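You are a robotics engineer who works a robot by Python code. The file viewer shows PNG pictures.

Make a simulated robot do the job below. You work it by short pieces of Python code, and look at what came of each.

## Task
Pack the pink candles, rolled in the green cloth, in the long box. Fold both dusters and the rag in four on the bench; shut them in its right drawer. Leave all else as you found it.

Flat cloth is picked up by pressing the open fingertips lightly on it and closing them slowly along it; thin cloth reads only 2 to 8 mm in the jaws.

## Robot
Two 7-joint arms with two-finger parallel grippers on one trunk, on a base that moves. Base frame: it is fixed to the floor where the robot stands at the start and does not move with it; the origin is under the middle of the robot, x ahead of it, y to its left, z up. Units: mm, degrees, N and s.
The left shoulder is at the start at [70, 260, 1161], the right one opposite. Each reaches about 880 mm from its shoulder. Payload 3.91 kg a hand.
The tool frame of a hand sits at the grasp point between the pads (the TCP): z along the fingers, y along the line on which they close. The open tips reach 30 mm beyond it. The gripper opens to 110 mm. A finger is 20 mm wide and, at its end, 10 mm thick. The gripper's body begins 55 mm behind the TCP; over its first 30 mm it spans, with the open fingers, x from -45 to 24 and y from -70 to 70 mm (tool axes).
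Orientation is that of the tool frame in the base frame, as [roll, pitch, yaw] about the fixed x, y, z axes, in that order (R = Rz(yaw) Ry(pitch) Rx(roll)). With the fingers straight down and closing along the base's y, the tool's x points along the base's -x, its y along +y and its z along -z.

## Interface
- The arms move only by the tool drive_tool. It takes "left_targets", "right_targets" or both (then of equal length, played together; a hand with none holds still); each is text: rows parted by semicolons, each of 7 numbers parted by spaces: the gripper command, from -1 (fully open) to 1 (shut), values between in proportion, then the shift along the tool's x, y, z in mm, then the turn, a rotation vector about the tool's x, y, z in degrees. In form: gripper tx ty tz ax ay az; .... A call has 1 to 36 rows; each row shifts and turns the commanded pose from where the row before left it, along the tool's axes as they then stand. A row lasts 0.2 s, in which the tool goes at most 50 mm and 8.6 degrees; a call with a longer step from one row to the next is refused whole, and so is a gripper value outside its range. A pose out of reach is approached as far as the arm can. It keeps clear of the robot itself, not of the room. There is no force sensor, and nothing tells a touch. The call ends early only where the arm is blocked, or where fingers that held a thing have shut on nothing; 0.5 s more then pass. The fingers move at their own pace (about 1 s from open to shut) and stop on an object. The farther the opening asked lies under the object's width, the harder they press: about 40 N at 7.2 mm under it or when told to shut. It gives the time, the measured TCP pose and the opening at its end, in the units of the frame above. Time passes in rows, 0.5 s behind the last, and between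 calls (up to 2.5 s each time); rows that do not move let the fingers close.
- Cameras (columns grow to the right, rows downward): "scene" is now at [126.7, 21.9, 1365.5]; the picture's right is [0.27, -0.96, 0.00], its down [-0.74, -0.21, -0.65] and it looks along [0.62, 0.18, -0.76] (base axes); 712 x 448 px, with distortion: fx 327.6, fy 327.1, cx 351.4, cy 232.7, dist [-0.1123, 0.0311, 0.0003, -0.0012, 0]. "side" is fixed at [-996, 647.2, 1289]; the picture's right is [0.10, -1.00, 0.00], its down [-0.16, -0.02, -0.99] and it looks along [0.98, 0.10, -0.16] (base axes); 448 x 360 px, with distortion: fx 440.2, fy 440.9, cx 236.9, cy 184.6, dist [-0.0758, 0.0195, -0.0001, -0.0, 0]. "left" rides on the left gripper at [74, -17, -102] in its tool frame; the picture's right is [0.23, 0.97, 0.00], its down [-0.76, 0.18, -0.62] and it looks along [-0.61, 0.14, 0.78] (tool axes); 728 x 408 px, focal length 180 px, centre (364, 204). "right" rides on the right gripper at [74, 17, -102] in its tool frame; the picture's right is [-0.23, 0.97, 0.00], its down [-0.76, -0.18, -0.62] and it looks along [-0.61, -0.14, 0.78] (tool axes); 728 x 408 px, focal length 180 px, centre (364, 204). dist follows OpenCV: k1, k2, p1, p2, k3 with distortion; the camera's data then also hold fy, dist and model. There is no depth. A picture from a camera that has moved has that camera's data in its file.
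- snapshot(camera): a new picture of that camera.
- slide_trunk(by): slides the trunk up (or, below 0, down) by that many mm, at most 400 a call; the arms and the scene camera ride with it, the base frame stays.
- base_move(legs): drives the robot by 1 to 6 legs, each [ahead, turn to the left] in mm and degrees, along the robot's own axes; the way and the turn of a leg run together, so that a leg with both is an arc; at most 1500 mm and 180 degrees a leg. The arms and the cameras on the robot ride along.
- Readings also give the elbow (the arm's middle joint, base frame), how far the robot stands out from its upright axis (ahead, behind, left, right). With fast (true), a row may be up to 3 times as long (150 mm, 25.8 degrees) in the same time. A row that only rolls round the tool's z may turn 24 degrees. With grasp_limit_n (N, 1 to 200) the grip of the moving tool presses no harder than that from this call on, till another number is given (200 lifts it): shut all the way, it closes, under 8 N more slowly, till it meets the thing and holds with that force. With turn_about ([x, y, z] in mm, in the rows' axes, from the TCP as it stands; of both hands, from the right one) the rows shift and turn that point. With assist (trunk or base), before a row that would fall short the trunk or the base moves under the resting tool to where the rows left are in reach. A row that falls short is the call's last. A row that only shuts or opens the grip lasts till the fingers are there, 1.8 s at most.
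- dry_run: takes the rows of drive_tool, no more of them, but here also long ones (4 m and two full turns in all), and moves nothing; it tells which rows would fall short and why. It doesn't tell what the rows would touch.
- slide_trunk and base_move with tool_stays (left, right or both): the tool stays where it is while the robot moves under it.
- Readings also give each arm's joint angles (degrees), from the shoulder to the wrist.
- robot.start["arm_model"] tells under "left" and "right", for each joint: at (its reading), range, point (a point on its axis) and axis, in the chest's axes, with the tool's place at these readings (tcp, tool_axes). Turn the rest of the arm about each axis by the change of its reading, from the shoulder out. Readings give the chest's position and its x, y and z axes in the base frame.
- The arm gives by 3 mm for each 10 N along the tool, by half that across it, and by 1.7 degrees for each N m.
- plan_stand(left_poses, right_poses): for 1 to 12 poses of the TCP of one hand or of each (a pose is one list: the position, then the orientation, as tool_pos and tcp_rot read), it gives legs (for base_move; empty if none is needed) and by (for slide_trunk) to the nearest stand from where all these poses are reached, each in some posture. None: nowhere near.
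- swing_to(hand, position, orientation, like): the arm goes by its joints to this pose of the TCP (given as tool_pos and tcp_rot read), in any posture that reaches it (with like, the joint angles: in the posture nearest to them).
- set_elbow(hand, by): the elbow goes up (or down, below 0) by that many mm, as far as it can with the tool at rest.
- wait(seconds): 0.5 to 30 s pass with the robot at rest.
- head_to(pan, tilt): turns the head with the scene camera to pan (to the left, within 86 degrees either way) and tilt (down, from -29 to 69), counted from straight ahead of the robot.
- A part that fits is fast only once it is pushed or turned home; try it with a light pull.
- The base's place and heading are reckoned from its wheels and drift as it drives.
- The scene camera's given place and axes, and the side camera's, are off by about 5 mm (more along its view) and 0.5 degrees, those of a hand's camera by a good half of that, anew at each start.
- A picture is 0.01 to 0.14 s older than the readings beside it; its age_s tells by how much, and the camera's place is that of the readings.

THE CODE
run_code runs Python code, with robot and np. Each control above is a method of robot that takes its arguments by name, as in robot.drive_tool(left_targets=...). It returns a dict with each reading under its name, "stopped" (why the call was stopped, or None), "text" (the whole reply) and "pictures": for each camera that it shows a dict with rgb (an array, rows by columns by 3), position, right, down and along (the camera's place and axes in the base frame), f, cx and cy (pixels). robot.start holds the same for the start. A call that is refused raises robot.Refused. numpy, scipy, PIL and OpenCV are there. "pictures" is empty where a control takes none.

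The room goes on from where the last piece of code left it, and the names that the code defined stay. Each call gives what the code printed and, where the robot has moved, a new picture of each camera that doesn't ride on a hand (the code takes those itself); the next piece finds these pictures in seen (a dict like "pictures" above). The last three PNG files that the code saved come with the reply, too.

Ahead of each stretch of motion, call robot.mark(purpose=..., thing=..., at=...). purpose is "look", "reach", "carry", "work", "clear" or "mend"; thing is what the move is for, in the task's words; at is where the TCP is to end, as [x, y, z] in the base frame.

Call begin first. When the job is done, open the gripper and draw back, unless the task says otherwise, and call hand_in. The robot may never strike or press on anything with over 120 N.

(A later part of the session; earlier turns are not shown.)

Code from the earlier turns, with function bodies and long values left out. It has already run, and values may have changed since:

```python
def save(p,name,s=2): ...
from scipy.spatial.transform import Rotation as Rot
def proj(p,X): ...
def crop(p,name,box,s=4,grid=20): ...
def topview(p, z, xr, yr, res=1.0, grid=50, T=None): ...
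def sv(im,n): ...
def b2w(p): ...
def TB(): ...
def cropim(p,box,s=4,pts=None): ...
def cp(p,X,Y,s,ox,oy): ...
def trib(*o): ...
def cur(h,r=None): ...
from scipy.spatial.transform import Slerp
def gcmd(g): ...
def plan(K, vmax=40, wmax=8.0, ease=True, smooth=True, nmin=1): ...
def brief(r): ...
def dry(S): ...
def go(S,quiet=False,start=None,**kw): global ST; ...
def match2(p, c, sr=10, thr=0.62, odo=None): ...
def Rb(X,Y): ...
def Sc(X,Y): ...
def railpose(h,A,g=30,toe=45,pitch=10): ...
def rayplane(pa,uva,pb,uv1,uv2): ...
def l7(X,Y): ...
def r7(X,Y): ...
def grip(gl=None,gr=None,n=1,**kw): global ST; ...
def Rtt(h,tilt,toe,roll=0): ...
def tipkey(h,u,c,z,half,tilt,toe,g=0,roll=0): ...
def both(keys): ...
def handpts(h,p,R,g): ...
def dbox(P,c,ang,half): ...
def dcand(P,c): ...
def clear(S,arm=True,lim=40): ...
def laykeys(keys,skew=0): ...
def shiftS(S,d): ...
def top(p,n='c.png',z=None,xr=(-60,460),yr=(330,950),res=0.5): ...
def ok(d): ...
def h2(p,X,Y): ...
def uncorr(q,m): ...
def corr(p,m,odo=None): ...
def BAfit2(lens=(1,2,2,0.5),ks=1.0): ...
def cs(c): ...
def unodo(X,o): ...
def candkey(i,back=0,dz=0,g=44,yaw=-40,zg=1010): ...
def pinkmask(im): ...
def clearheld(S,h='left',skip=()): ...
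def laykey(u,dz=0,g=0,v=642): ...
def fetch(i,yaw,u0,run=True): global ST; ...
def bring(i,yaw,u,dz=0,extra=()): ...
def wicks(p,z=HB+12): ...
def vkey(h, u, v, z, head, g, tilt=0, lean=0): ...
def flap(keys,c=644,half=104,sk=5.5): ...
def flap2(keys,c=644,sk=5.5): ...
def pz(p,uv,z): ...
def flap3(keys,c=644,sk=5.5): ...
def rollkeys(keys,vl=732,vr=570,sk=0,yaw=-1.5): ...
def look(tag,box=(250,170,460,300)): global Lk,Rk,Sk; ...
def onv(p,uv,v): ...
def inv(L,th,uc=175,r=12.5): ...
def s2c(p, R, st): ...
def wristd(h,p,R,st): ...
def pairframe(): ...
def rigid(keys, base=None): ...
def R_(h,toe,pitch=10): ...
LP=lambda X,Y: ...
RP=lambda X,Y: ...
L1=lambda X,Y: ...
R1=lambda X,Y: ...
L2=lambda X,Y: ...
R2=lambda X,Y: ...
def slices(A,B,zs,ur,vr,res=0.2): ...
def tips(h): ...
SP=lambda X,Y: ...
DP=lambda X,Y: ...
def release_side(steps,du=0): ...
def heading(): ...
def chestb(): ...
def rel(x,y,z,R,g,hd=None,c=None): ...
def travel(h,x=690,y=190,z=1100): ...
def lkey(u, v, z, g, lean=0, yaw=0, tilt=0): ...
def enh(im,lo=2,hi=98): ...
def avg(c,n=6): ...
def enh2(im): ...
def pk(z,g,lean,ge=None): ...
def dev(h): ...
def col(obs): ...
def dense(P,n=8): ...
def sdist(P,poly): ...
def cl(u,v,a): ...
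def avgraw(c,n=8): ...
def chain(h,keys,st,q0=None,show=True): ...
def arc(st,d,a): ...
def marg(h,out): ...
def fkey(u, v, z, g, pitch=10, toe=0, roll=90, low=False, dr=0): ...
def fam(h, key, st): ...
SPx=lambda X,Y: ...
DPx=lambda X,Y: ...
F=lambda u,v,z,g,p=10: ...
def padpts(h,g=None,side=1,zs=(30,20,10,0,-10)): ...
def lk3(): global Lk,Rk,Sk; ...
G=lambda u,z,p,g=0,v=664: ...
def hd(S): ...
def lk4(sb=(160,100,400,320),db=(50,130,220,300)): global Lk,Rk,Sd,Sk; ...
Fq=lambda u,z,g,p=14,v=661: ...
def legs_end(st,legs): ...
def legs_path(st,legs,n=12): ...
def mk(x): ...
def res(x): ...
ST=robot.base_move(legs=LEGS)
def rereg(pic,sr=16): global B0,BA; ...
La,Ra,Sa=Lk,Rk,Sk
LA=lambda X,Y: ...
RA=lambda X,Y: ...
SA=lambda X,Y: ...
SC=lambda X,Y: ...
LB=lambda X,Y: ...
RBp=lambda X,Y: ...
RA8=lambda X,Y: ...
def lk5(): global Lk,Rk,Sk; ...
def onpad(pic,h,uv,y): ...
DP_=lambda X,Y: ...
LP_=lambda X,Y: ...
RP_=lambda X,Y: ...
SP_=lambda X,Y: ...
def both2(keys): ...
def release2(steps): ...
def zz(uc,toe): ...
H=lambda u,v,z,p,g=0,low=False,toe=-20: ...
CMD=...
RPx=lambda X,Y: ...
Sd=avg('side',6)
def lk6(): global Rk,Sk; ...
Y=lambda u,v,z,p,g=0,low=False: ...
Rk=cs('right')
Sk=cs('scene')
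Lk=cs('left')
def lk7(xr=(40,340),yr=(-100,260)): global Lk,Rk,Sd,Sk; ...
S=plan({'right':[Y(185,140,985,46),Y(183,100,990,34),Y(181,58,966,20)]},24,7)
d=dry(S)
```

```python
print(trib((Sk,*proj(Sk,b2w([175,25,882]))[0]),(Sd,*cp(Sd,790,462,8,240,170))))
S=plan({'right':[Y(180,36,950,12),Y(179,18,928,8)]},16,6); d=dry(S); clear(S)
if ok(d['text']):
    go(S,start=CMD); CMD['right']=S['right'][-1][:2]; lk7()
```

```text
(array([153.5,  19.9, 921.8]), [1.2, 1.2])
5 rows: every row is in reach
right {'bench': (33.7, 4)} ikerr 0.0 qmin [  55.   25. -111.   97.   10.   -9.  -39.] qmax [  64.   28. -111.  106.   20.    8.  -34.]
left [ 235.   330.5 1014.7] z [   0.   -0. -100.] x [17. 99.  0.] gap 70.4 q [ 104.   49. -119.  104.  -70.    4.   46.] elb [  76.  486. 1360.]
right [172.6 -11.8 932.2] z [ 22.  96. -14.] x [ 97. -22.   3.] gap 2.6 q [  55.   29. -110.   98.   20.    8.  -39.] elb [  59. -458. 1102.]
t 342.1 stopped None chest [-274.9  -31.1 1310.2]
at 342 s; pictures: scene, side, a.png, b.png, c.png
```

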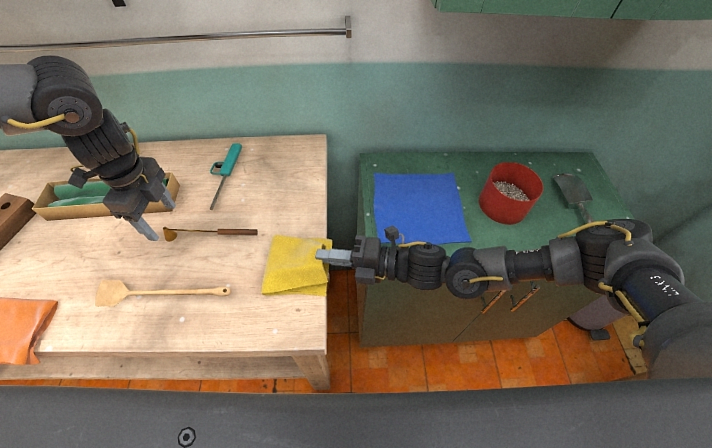

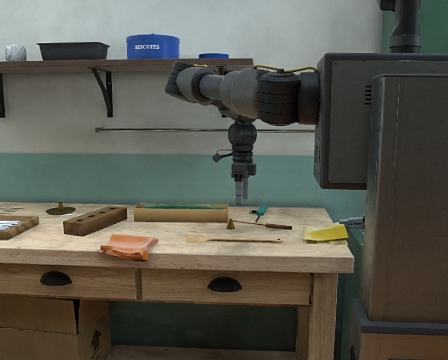

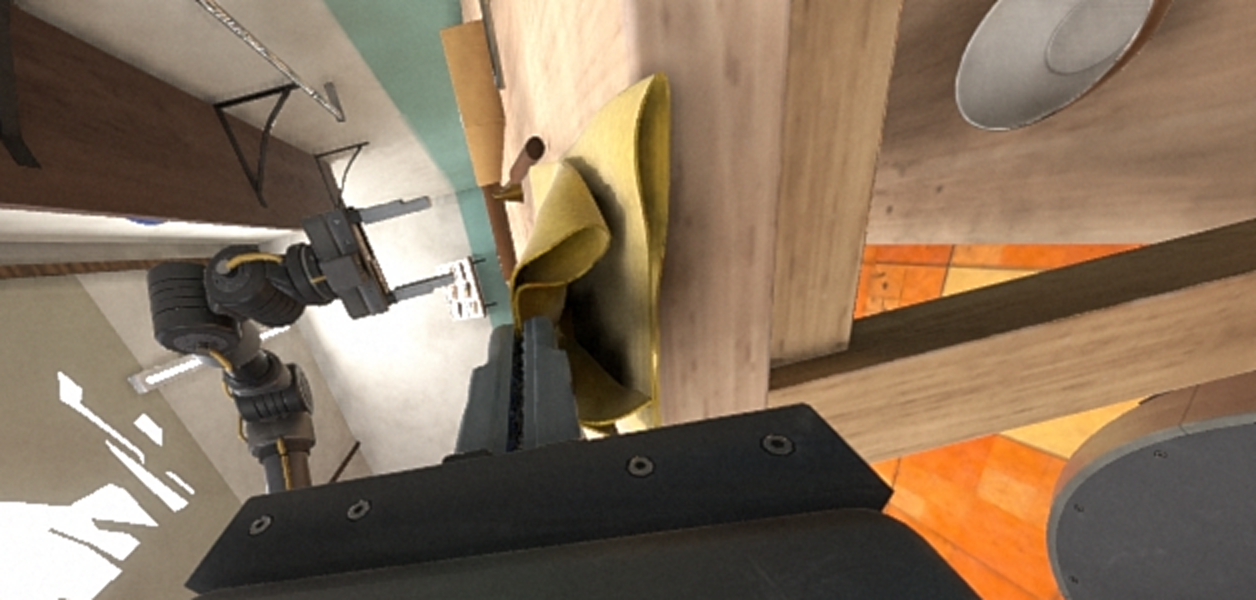

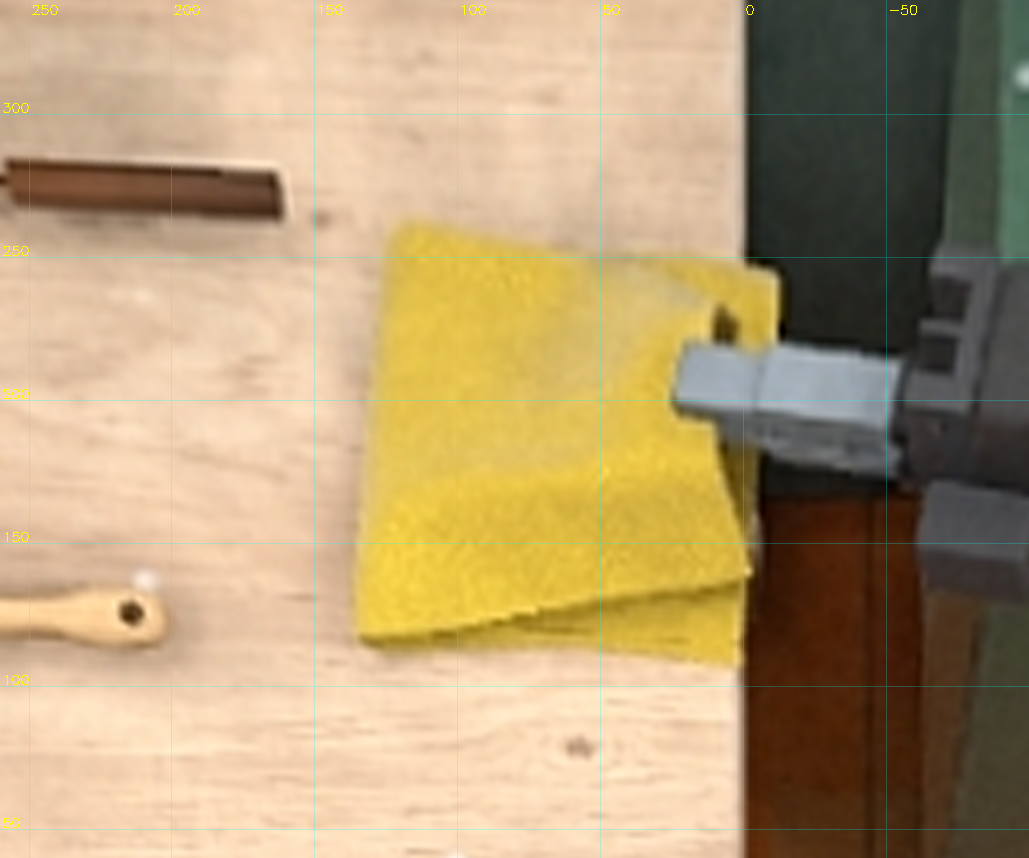

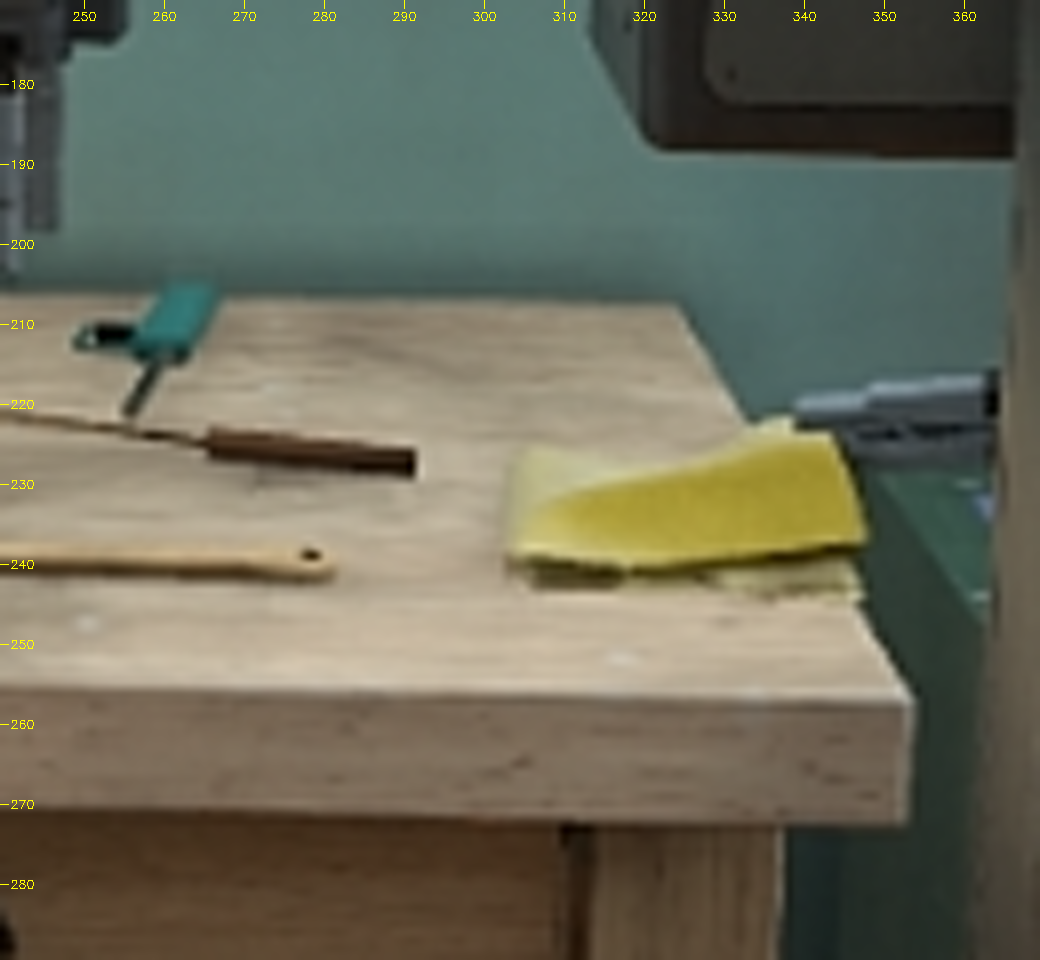

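```python
SL=plan({'left':[lkey(200,180,970,70,0,86),lkey(181,78,930,70,0,90)]},36,8)['left']
SR=plan({'right':[Y(179,10,912,8),Y(178,5,897,10)]},7,3)['right']; SR=SR+[SR[-1]]*(len(SL)-len(SR))
S={'left':SL,'right':SR}; d=dry(S); clear(S); hd(S)
if ok(d['text']):
    go(S,start=CMD); CMD={h:S[h][-1][:2] for h in S}; lk7(); sv(cropim(Rk,(260,0,500,230),5),'a.png')
```

```text
9 rows: every row is in reach
left {} ikerr 0.0 qmin [  92.   16. -118.  106.  -70.   -5.   50.] qmax [ 103.   47. -112.  114.  -69.    4.   93.]
right {'bench': (6.9, 5)} ikerr 0.0 qmin [  53.   29. -111.   94.   20.    8.  -40.] qmax [  55.   29. -110.   97.   20.   10.  -39.]
hand-hand [288, 263, 235, 206, 177, 146, 113, 81, 67]
left [180.7  78.3 959.6] z [  -0.    0. -100.] x [ -0. 100.   0.] gap 70.4 q [  93.   16. -113.  109.  -68.   -5.   94.] elb [ 177.  292. 1316.]
right [171.5 -24.4 902.8] z [ 22.  96. -17.] x [ 97. -22.   4.] gap 2.6 q [  54.   29. -112.   94.   20.   10.  -40.] elb [  54. -457. 1096.]
t 344.5 stopped None chest [-275.   -31.1 1310.9]
at 344 s; pictures: scene, side, b.png, c.png, a.png
```

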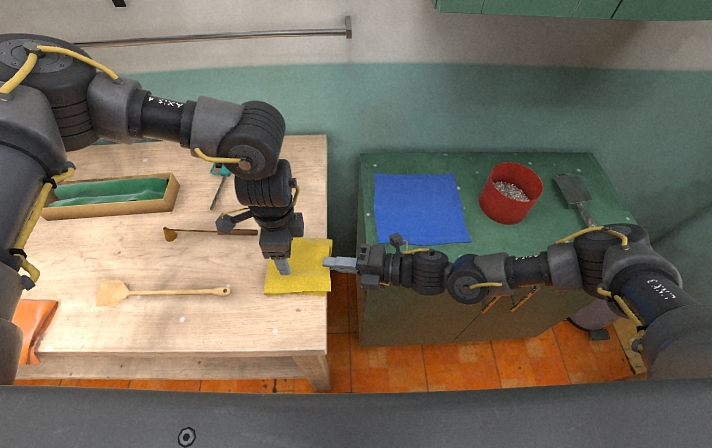

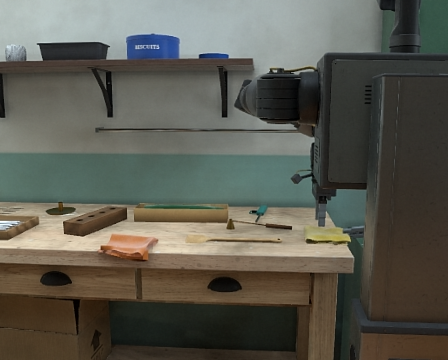

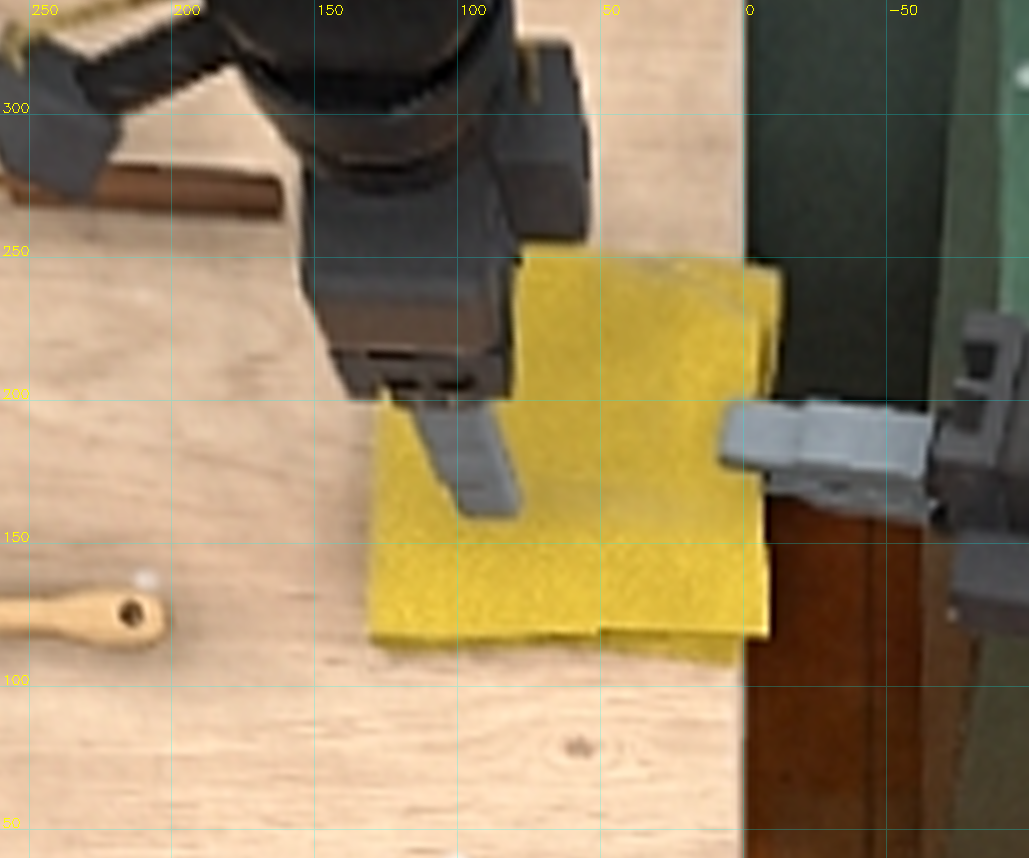

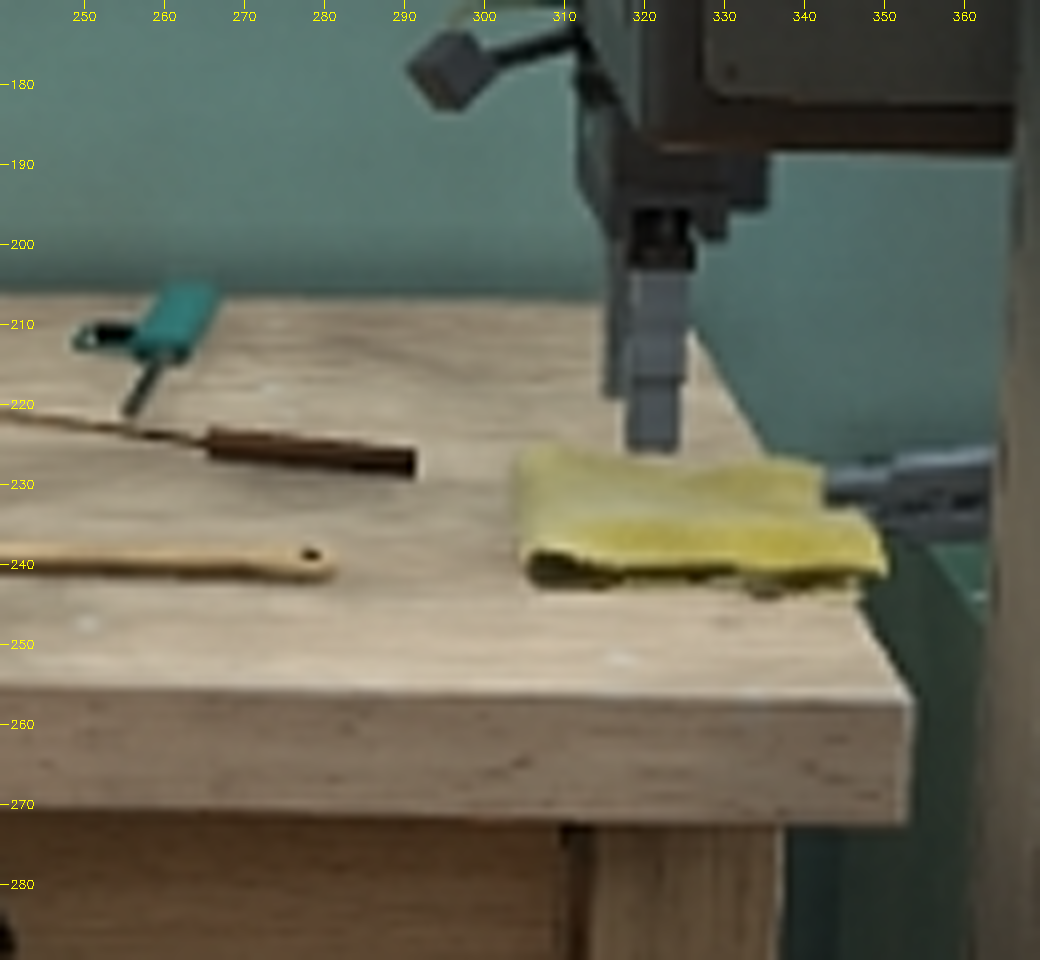

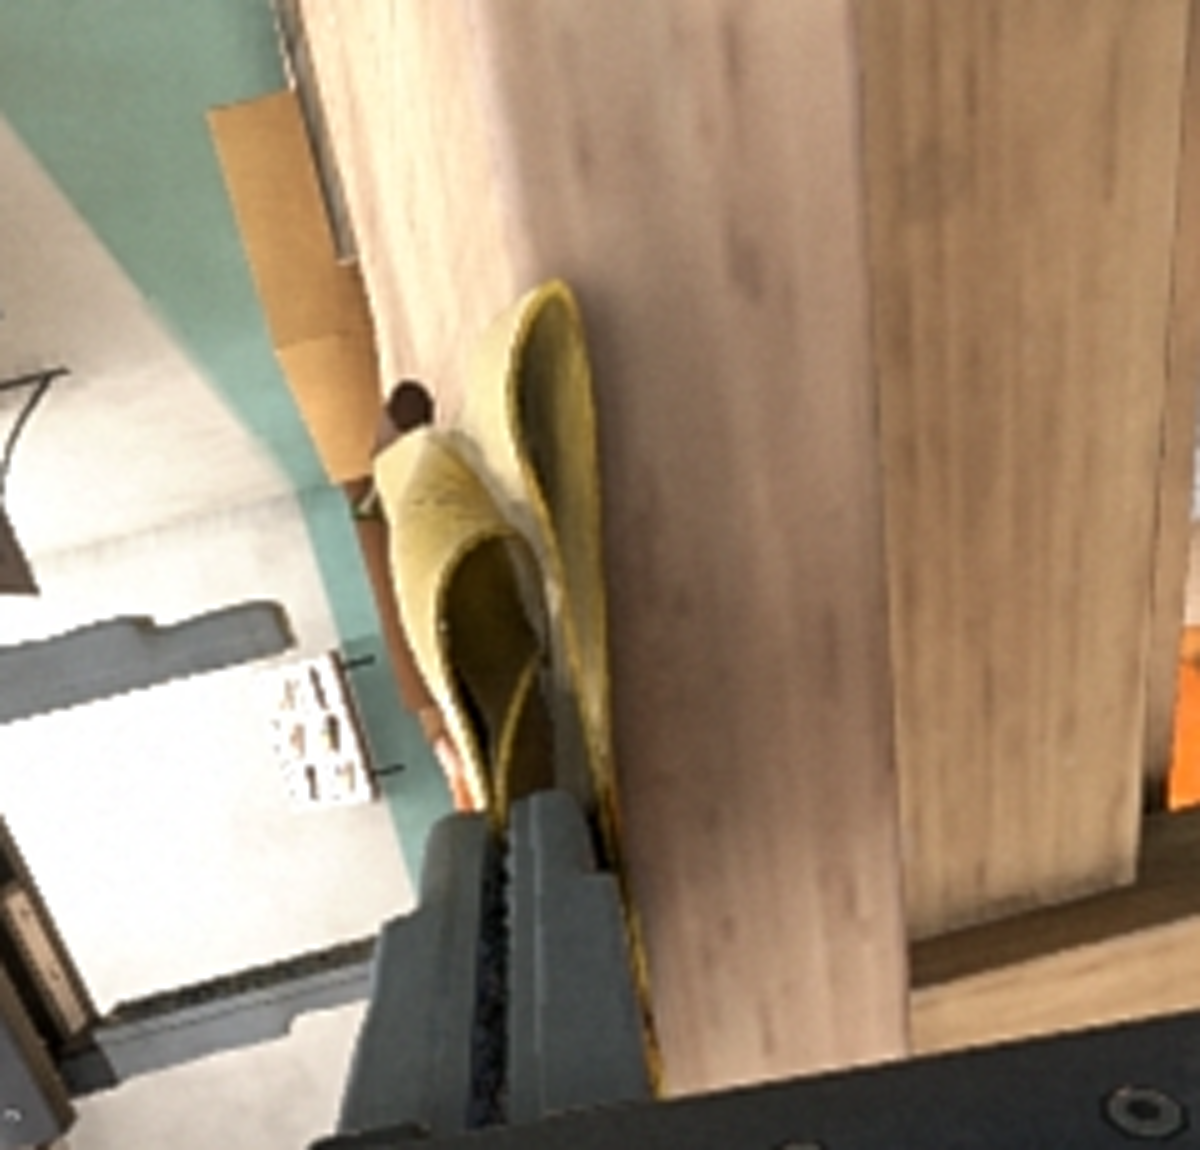

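```python
SL=[lkey(180,73,912,70,0,90),lkey(180,70,897,70,0,90),lkey(180,70,887,70,0,90),lkey(180,70,882,70,0,90)]
SL+= [SL[-1]]*7
SR=[Y(178,5,897,10)]*3+[Y(178,5,896,10),Y(178,5,896,10),Y(178,5,895,10,9,True),Y(178,5,895,10,16,True),Y(178,2,895.5,10,20,True),Y(176,-8,897,10,22,True),Y(172,-26,899,12,24,True),Y(168,-44,902,14,26,True)]
S={'left':SL,'right':SR}; d=dry(S); hd(S)
if ok(d['text']):
    go(S,start=CMD); CMD={h:S[h][-1][:2] for h in S}; dev('left'); lk7(); sv(cropim(Rk,(260,0,500,230),5),'a.png')
```

```text
11 rows: every row is in reach
hand-hand [59, 57, 56, 56, 56, 54, 48, 45, 46, 55, 66]
left [179.9  69.2 914.1] z [  -1.    0. -100.] x [ -0. 100.   0.] gap 70.0 q [  87.   14. -115.  104.  -66.   -8.   90.] elb [ 177.  280. 1280.]
right [160.9 -70.4 922.5] z [ 23.  94. -24.] x [ 97. -22.   5.] gap 24.2 q [  58.   36. -113.  103.   17.    7.  -41.] elb [  45. -503. 1128.]
t 347.3 stopped None chest [-275.5  -31.4 1310.9]
left dpos [-0.1 -0.8  2.1] drot(bench axes) [0.1 0.3 0. ] tip [179.8  69.2 884.1] gap 70.0
at 347 s; pictures: scene, side, b.png, c.png, a.png
```

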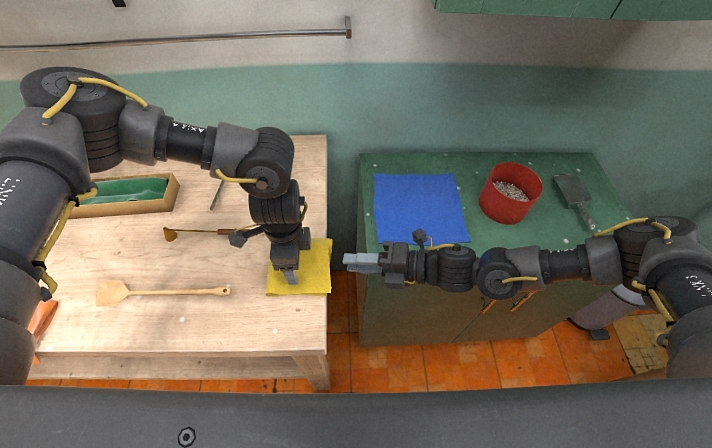

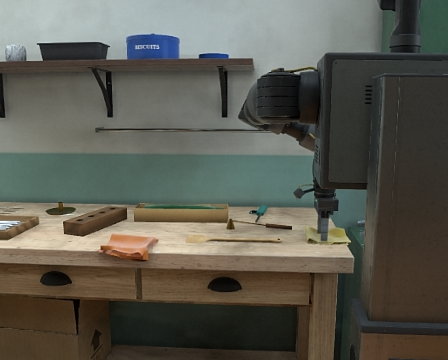

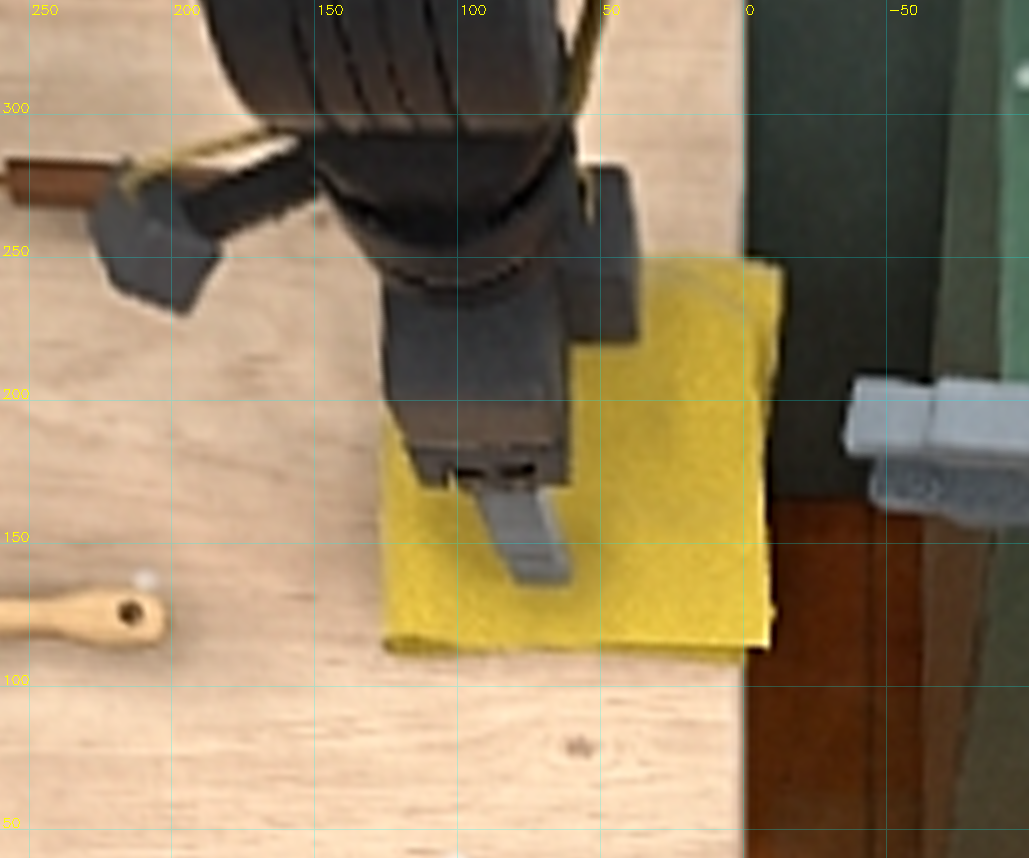

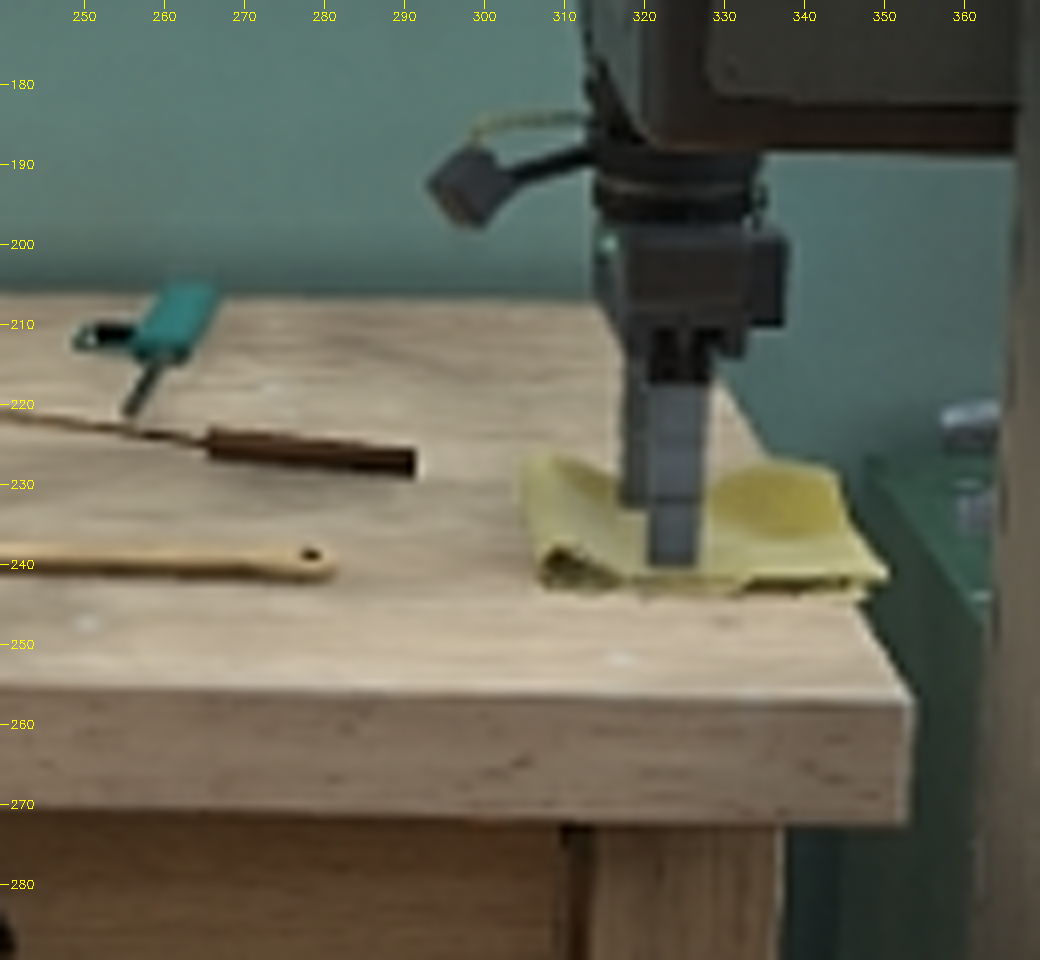

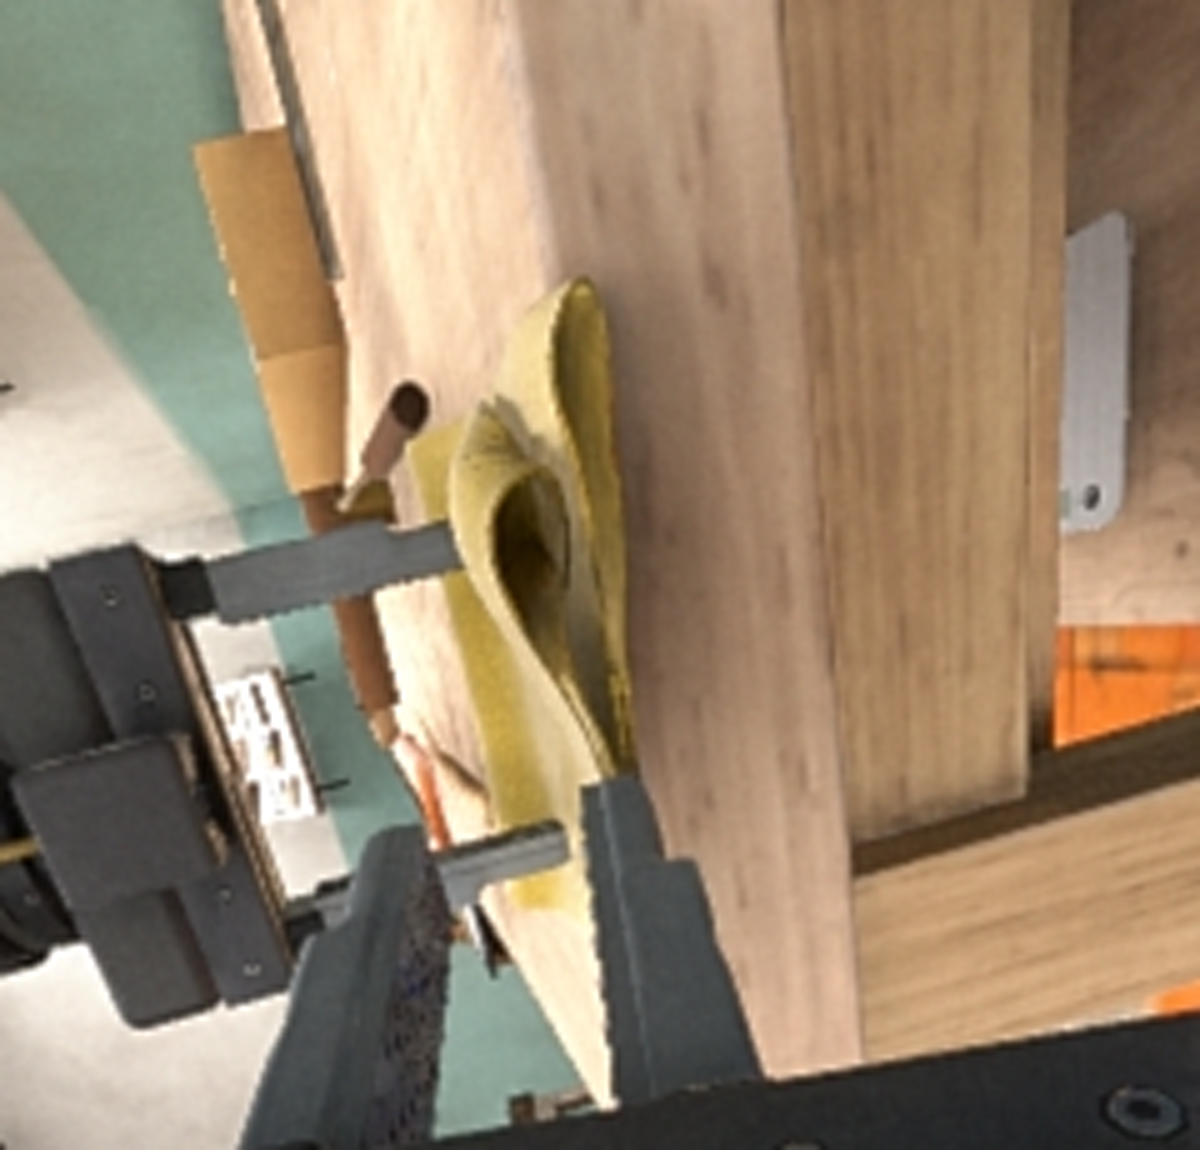

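```python
topc=lambda p,n,z=802,xr=(180,600),yr=(-640,-40),res=0.5: sv(topview(p,z,xr,yr,res,50,TB()),n)
topc(Sa,'a.png')
for X,Y_ in [(229,653),(790,642),(682,228),(203,231),(510,662)]: print(pz(Sa,SC(X,Y_),802))
c0=chestb()
for hdg in (-13,-16,-19):
    st=(*c0,hdg)
    oL=chain('left',[vkey('left',295,-150,900,90,34),vkey('left',295,-150,801,90,34),vkey('left',295,-150,1090,90,0,20,10)],st,show=False)
    oR=chain('right',[vkey('right',200,-200,950,-45,34,20,20),vkey('right',295,-352,900,-90,34),vkey('right',295,-352,801,-90,34),vkey('right',295,-352,1090,-90,0,20,10)],st,show=False)
    print(hdg,marg('left',oL),oL[1][0].round(),marg('right',oR),oR[2][0].round())
for hdg in (0,4,8):
    st=(*c0,hdg)
    f_=lambda h,v,hd_:[vkey(h,290,v,1110,hd_,0,20,15),vkey(h,420,v,960,hd_,0,20,15),vkey(h,316,v,882,hd_,0,0,0)]
    oL=chain('left',f_('left',198,90),st,q0=oL[-1][0],show=False); oR=chain('right',f_('right',-2,-90),st,q0=oR[-1][0],show=False)
    print(hdg,marg('left',oL),[o[0].round().tolist() for o in oL],marg('right',oR),[o[0].round().tolist() for o in oR])
```

```text
[ 279. -127.  802.]
[ 275. -372.  802.]
[ 522. -379.  802.]
[ 526. -135.  802.]
[ 270. -247.  802.]
-13 (9, np.float64(0.0)) [  76.  -14. -126.   40.  -58.   15.   75.] (20, np.float64(0.0)) [  79.    5. -127.   45.  -53.   17.   37.]
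-16 (15, np.float64(0.0)) [  77.   -8. -123.   48.  -58.   11.   78.] (16, np.float64(0.0)) [  78.   -2. -131.   37.  -53.   22.   35.]
-19 (14, np.float64(0.0)) [  78.   -2. -121.   54.  -58.    7.   80.] (10, np.float64(0.0)) [  74.  -10. -137.   23.  -53.   31.   32.]
0 (24, np.float64(0.0)) [[111.0, 45.0, -108.0, 113.0, -60.0, -0.0, 67.0], [93.0, 30.0, -116.0, 75.0, -43.0, 5.0, 46.0], [89.0, 20.0, -121.0, 74.0, -59.0, 8.0, 57.0]] (5, np.float64(0.0)) [[111.0, 6.0, -106.0, 99.0, -59.0, -2.0, 91.0], [93.0, -4.0, -122.0, 58.0, -42.0, 7.0, 68.0], [86.0, -18.0, -129.0, 42.0, -60.0, 24.0, 69.0]]
4 (24, np.float64(0.0)) [[110.0, 39.0, -108.0, 109.0, -58.0, 1.0, 65.0], [92.0, 23.0, -117.0, 69.0, -42.0, 8.0, 45.0], [89.0, 13.0, -123.0, 68.0, -59.0, 11.0, 54.0]] (12, np.float64(0.0)) [[112.0, 11.0, -109.0, 103.0, -58.0, -3.0, 95.0], [95.0, 2.0, -123.0, 65.0, -41.0, 3.0, 71.0], [89.0, -11.0, -128.0, 54.0, -57.0, 20.0, 75.0]]
8 (22, np.float64(0.0)) [[110.0, 33.0, -108.0, 105.0, -56.0, 3.0, 64.0], [92.0, 16.0, -118.0, 62.0, -41.0, 12.0, 44.0], [89.0, 6.0, -125.0, 62.0, -58.0, 15.0, 52.0]] (18, np.float64(0.0)) [[115.0, 15.0, -113.0, 108.0, -56.0, -4.0, 99.0], [96.0, 8.0, -125.0, 72.0, -39.0, 1.0, 75.0], [90.0, -5.0, -129.0, 63.0, -55.0, 17.0, 80.0]]
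at 347 s; pictures: a.png
```

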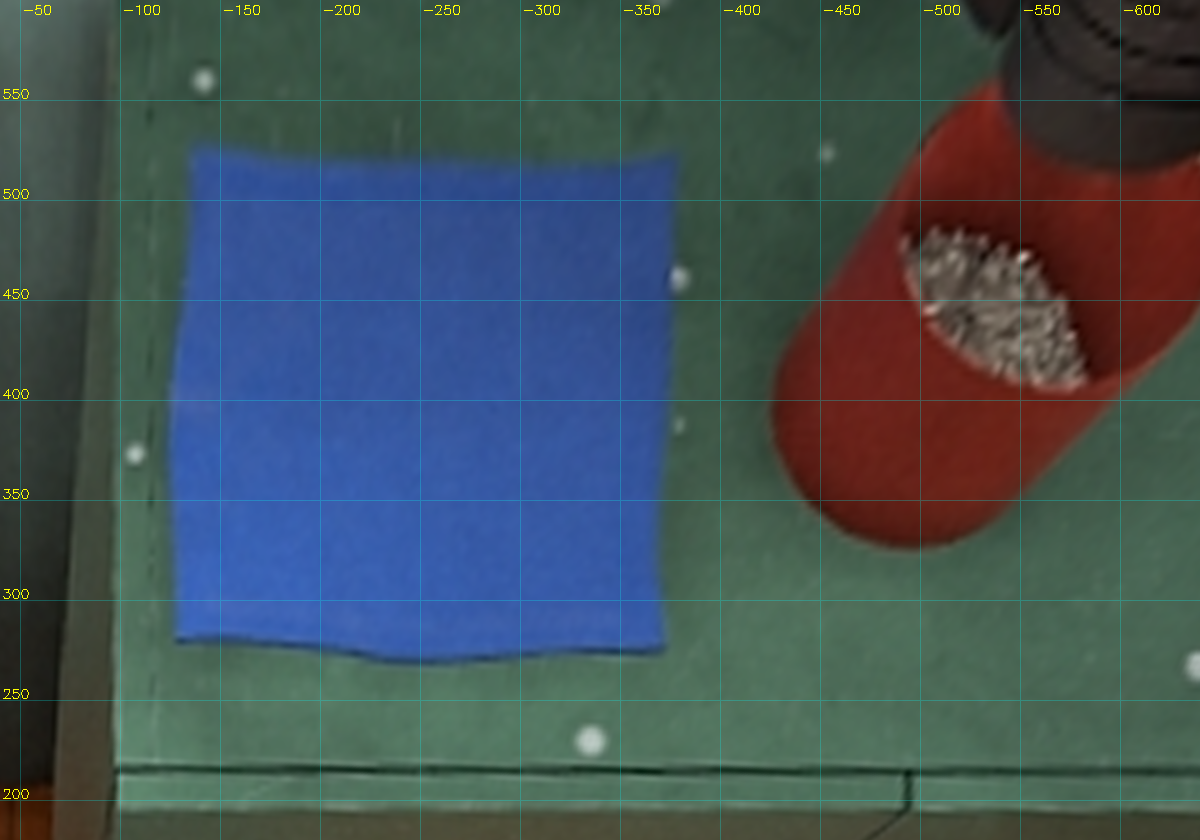

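```python
import inspect
Sk=avg('scene',4); Sd=avg('side',3)
save(Sk,'a.png',2); top(Sk,'b.png',z=882,xr=(-80,620),yr=(-150,800),res=0.8); save(Sd,'c.png',2)
brief(ST); print(CMD)
```

```text
left [179.9  69.2 914.1] z [  -1.    0. -100.] x [ -0. 100.   0.] gap 70.0 q [  87.   14. -115.  104.  -66.   -8.   90.] elb [ 177.  280. 1280.]
right [160.9 -70.4 922.5] z [ 23.  94. -24.] x [ 97. -22.   5.] gap 24.2 q [  58.   36. -113.  103.   17.    7.  -41.] elb [  45. -503. 1128.]
t 347.3 stopped None chest [-275.5  -31.4 1310.9]
{'left': (array([180.,  70., 912.]), array([[ 0.,  1.,  0.],
       [ 1., -0.,  0.],
       [ 0.,  0., -1.]])), 'right': (array([161.3, -69.2, 921.7]), array([[ 1. ,  0. ,  0.2],
       [-0.2, -0.2,  0.9],
       [ 0.1, -1. , -0.2]]))}
at 347 s; pictures: a.png, b.png, c.png
```

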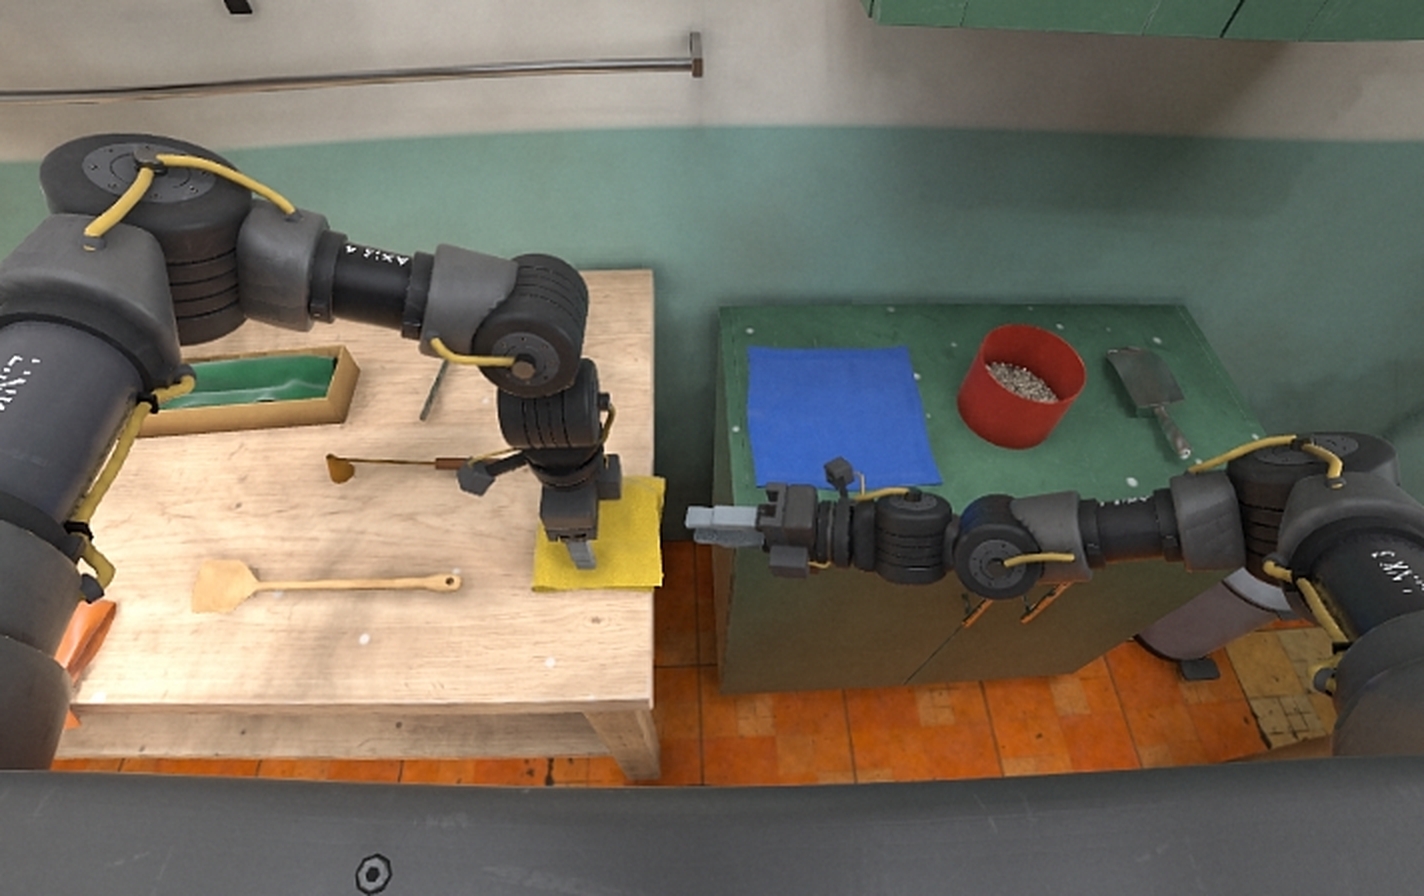

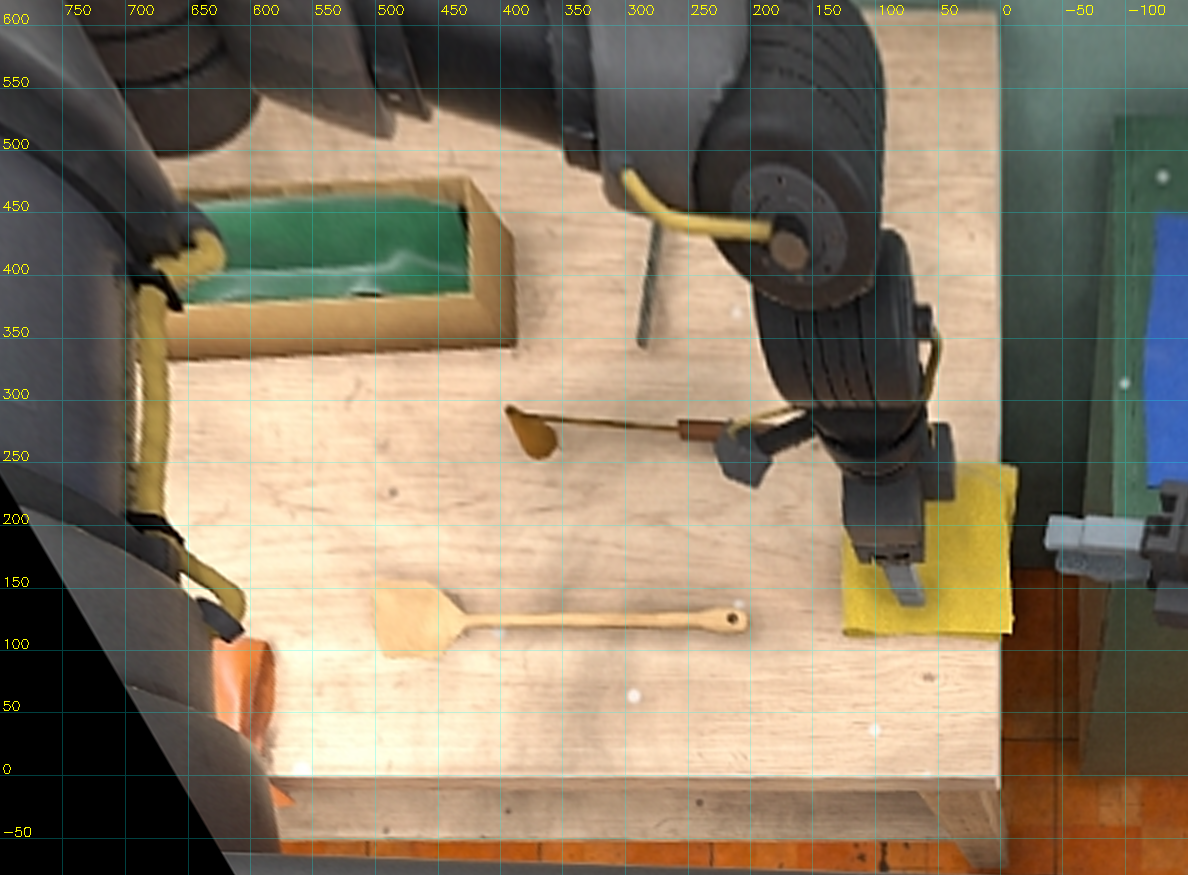

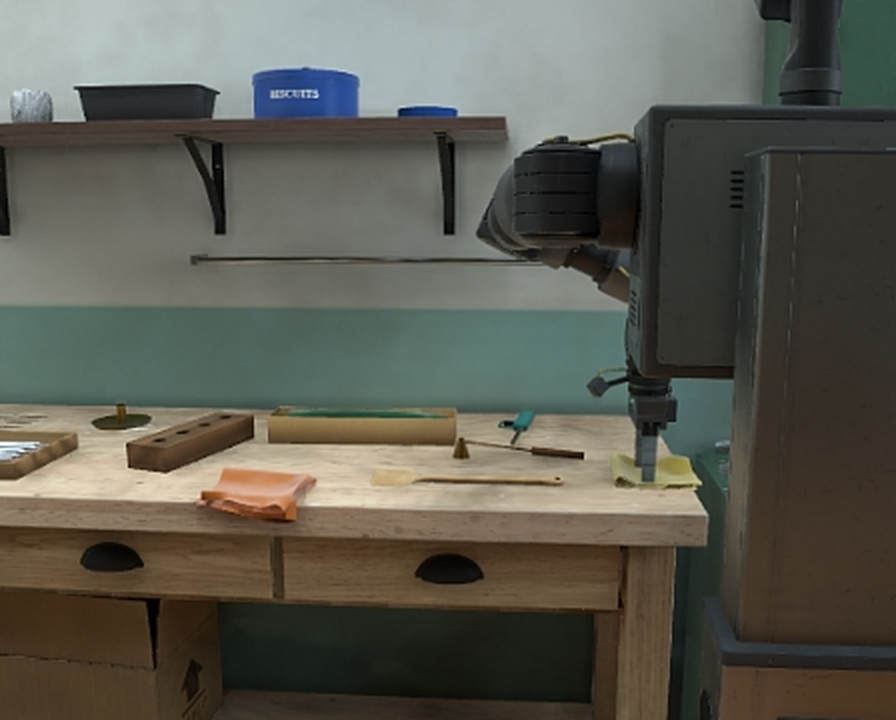

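```python
KL=[lkey(160,84,882,70,0,70),lkey(130,92,882,70,0,45),lkey(90,100,882,70,0,18),lkey(54,106,882,70,0,0)]
p0,R0=CMD['right']
kend=vkey('right',270,-200,960,-76,34)
sl=Slerp([0,1],Rot.from_matrix([R0,kend[1]]))
print(np.degrees(Rot.from_matrix(R0.T@kend[1]).magnitude()))
KR=[]
for t,pp in zip((0.22,0.5,0.8,1.0),[(170,-105,950),(200,-145,975),(240,-180,988),kend[0]]):
    KR.append((np.array(pp,float),sl(t).as_matrix(),24+10*t))
# plan from commanded poses
def planc(K,vmax=40,wmax=8.0,**kw):
    global cur
    oc=cur
    cur=lambda h,r=None: CMD[h] if r is None else oc(h,r)
    try: S=plan(K,vmax,wmax,**kw)
    finally: cur=oc
    return S
S=planc({'left':KL,'right':KR},vmax=16,wmax=7)
d=dry(S); clear(S); hd(S)
for k in S['left']: print((k[0]+30*k[1][:,2]).round(1), round(np.degrees(np.arctan2(k[1][1,0],k[1][0,0]))))
```

```text
97.41889850766918
15 rows: every row is in reach
left {'bench': (2.1, 0)} ikerr 0.0 qmin [  87.   14. -124.  105.  -65.  -23.   24.] qmax [  89.   16. -115.  131.  -62.   -9.   87.]
right {} ikerr 0.0 qmin [  59.   16. -118.   90.  -64.  -26.  -39.] qmax [  99.   42. -113.  120.   15.    8.   58.]
hand-hand [73, 84, 91, 93, 102, 116, 137, 156, 174, 193, 210, 221, 231, 242, 249]
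[176.7  73.  882. ] 87
[170.4  78.1 882. ] 80
[163.7  82.3 882. ] 73
[156.7  85.3 882. ] 67
[149.4  87.5 882. ] 61
[141.9  89.3 882. ] 54
[133.8  91.1 882. ] 48
[125.3  93.1 882. ] 41
[116.4  95.  882. ] 35
[107.   96.8 882. ] 29
[ 97.1  98.7 882. ] 22
[ 86.1 100.7 882. ] 16
[ 73.7 102.8 882. ] 9
[ 60.2 105.  882. ] 3
[ 54. 106. 882.] 0
at 347 s; pictures: scene, side
```

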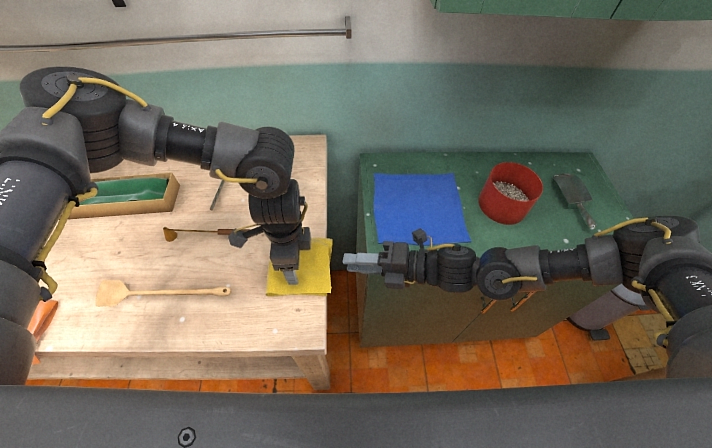

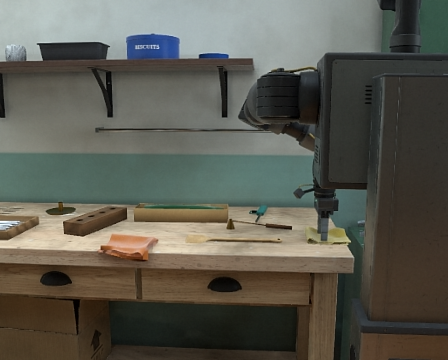

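```python
robot.mark(purpose='carry',thing='yellow duster',at=b2w(S['left'][-1][0]).tolist())
r=go(S,start=CMD); CMD={h:S[h][-1][:2] for h in S}
Sk=avg('scene',4); Sd=avg('side',3)
top(Sk,'b.png',z=882,xr=(-80,330),yr=(-100,330),res=0.4); crop(Sd,'c.png',(240,170,370,290),8,10)
Lk=avg('left',2); save(Lk,'a.png',2)
```

```text
left [ 54.7 105.3 914.1] z [   1.    1. -100.] x [100.   0.   1.] gap 70.0 q [  89.   13. -124.  131.  -64.  -23.   25.] elb [ 178.  274. 1284.]
right [ 269.6 -200.6  990.6] z [  -0.   -0. -100.] x [ 24. -97.   0.] gap 33.2 q [  99.   16. -119.   91.  -64.    8.   59.] elb [ 153. -382. 1355.]
t 350.8 stopped None chest [-275.2  -31.6 1309.8]
at 351 s; pictures: scene, side, b.png, c.png, a.png
```

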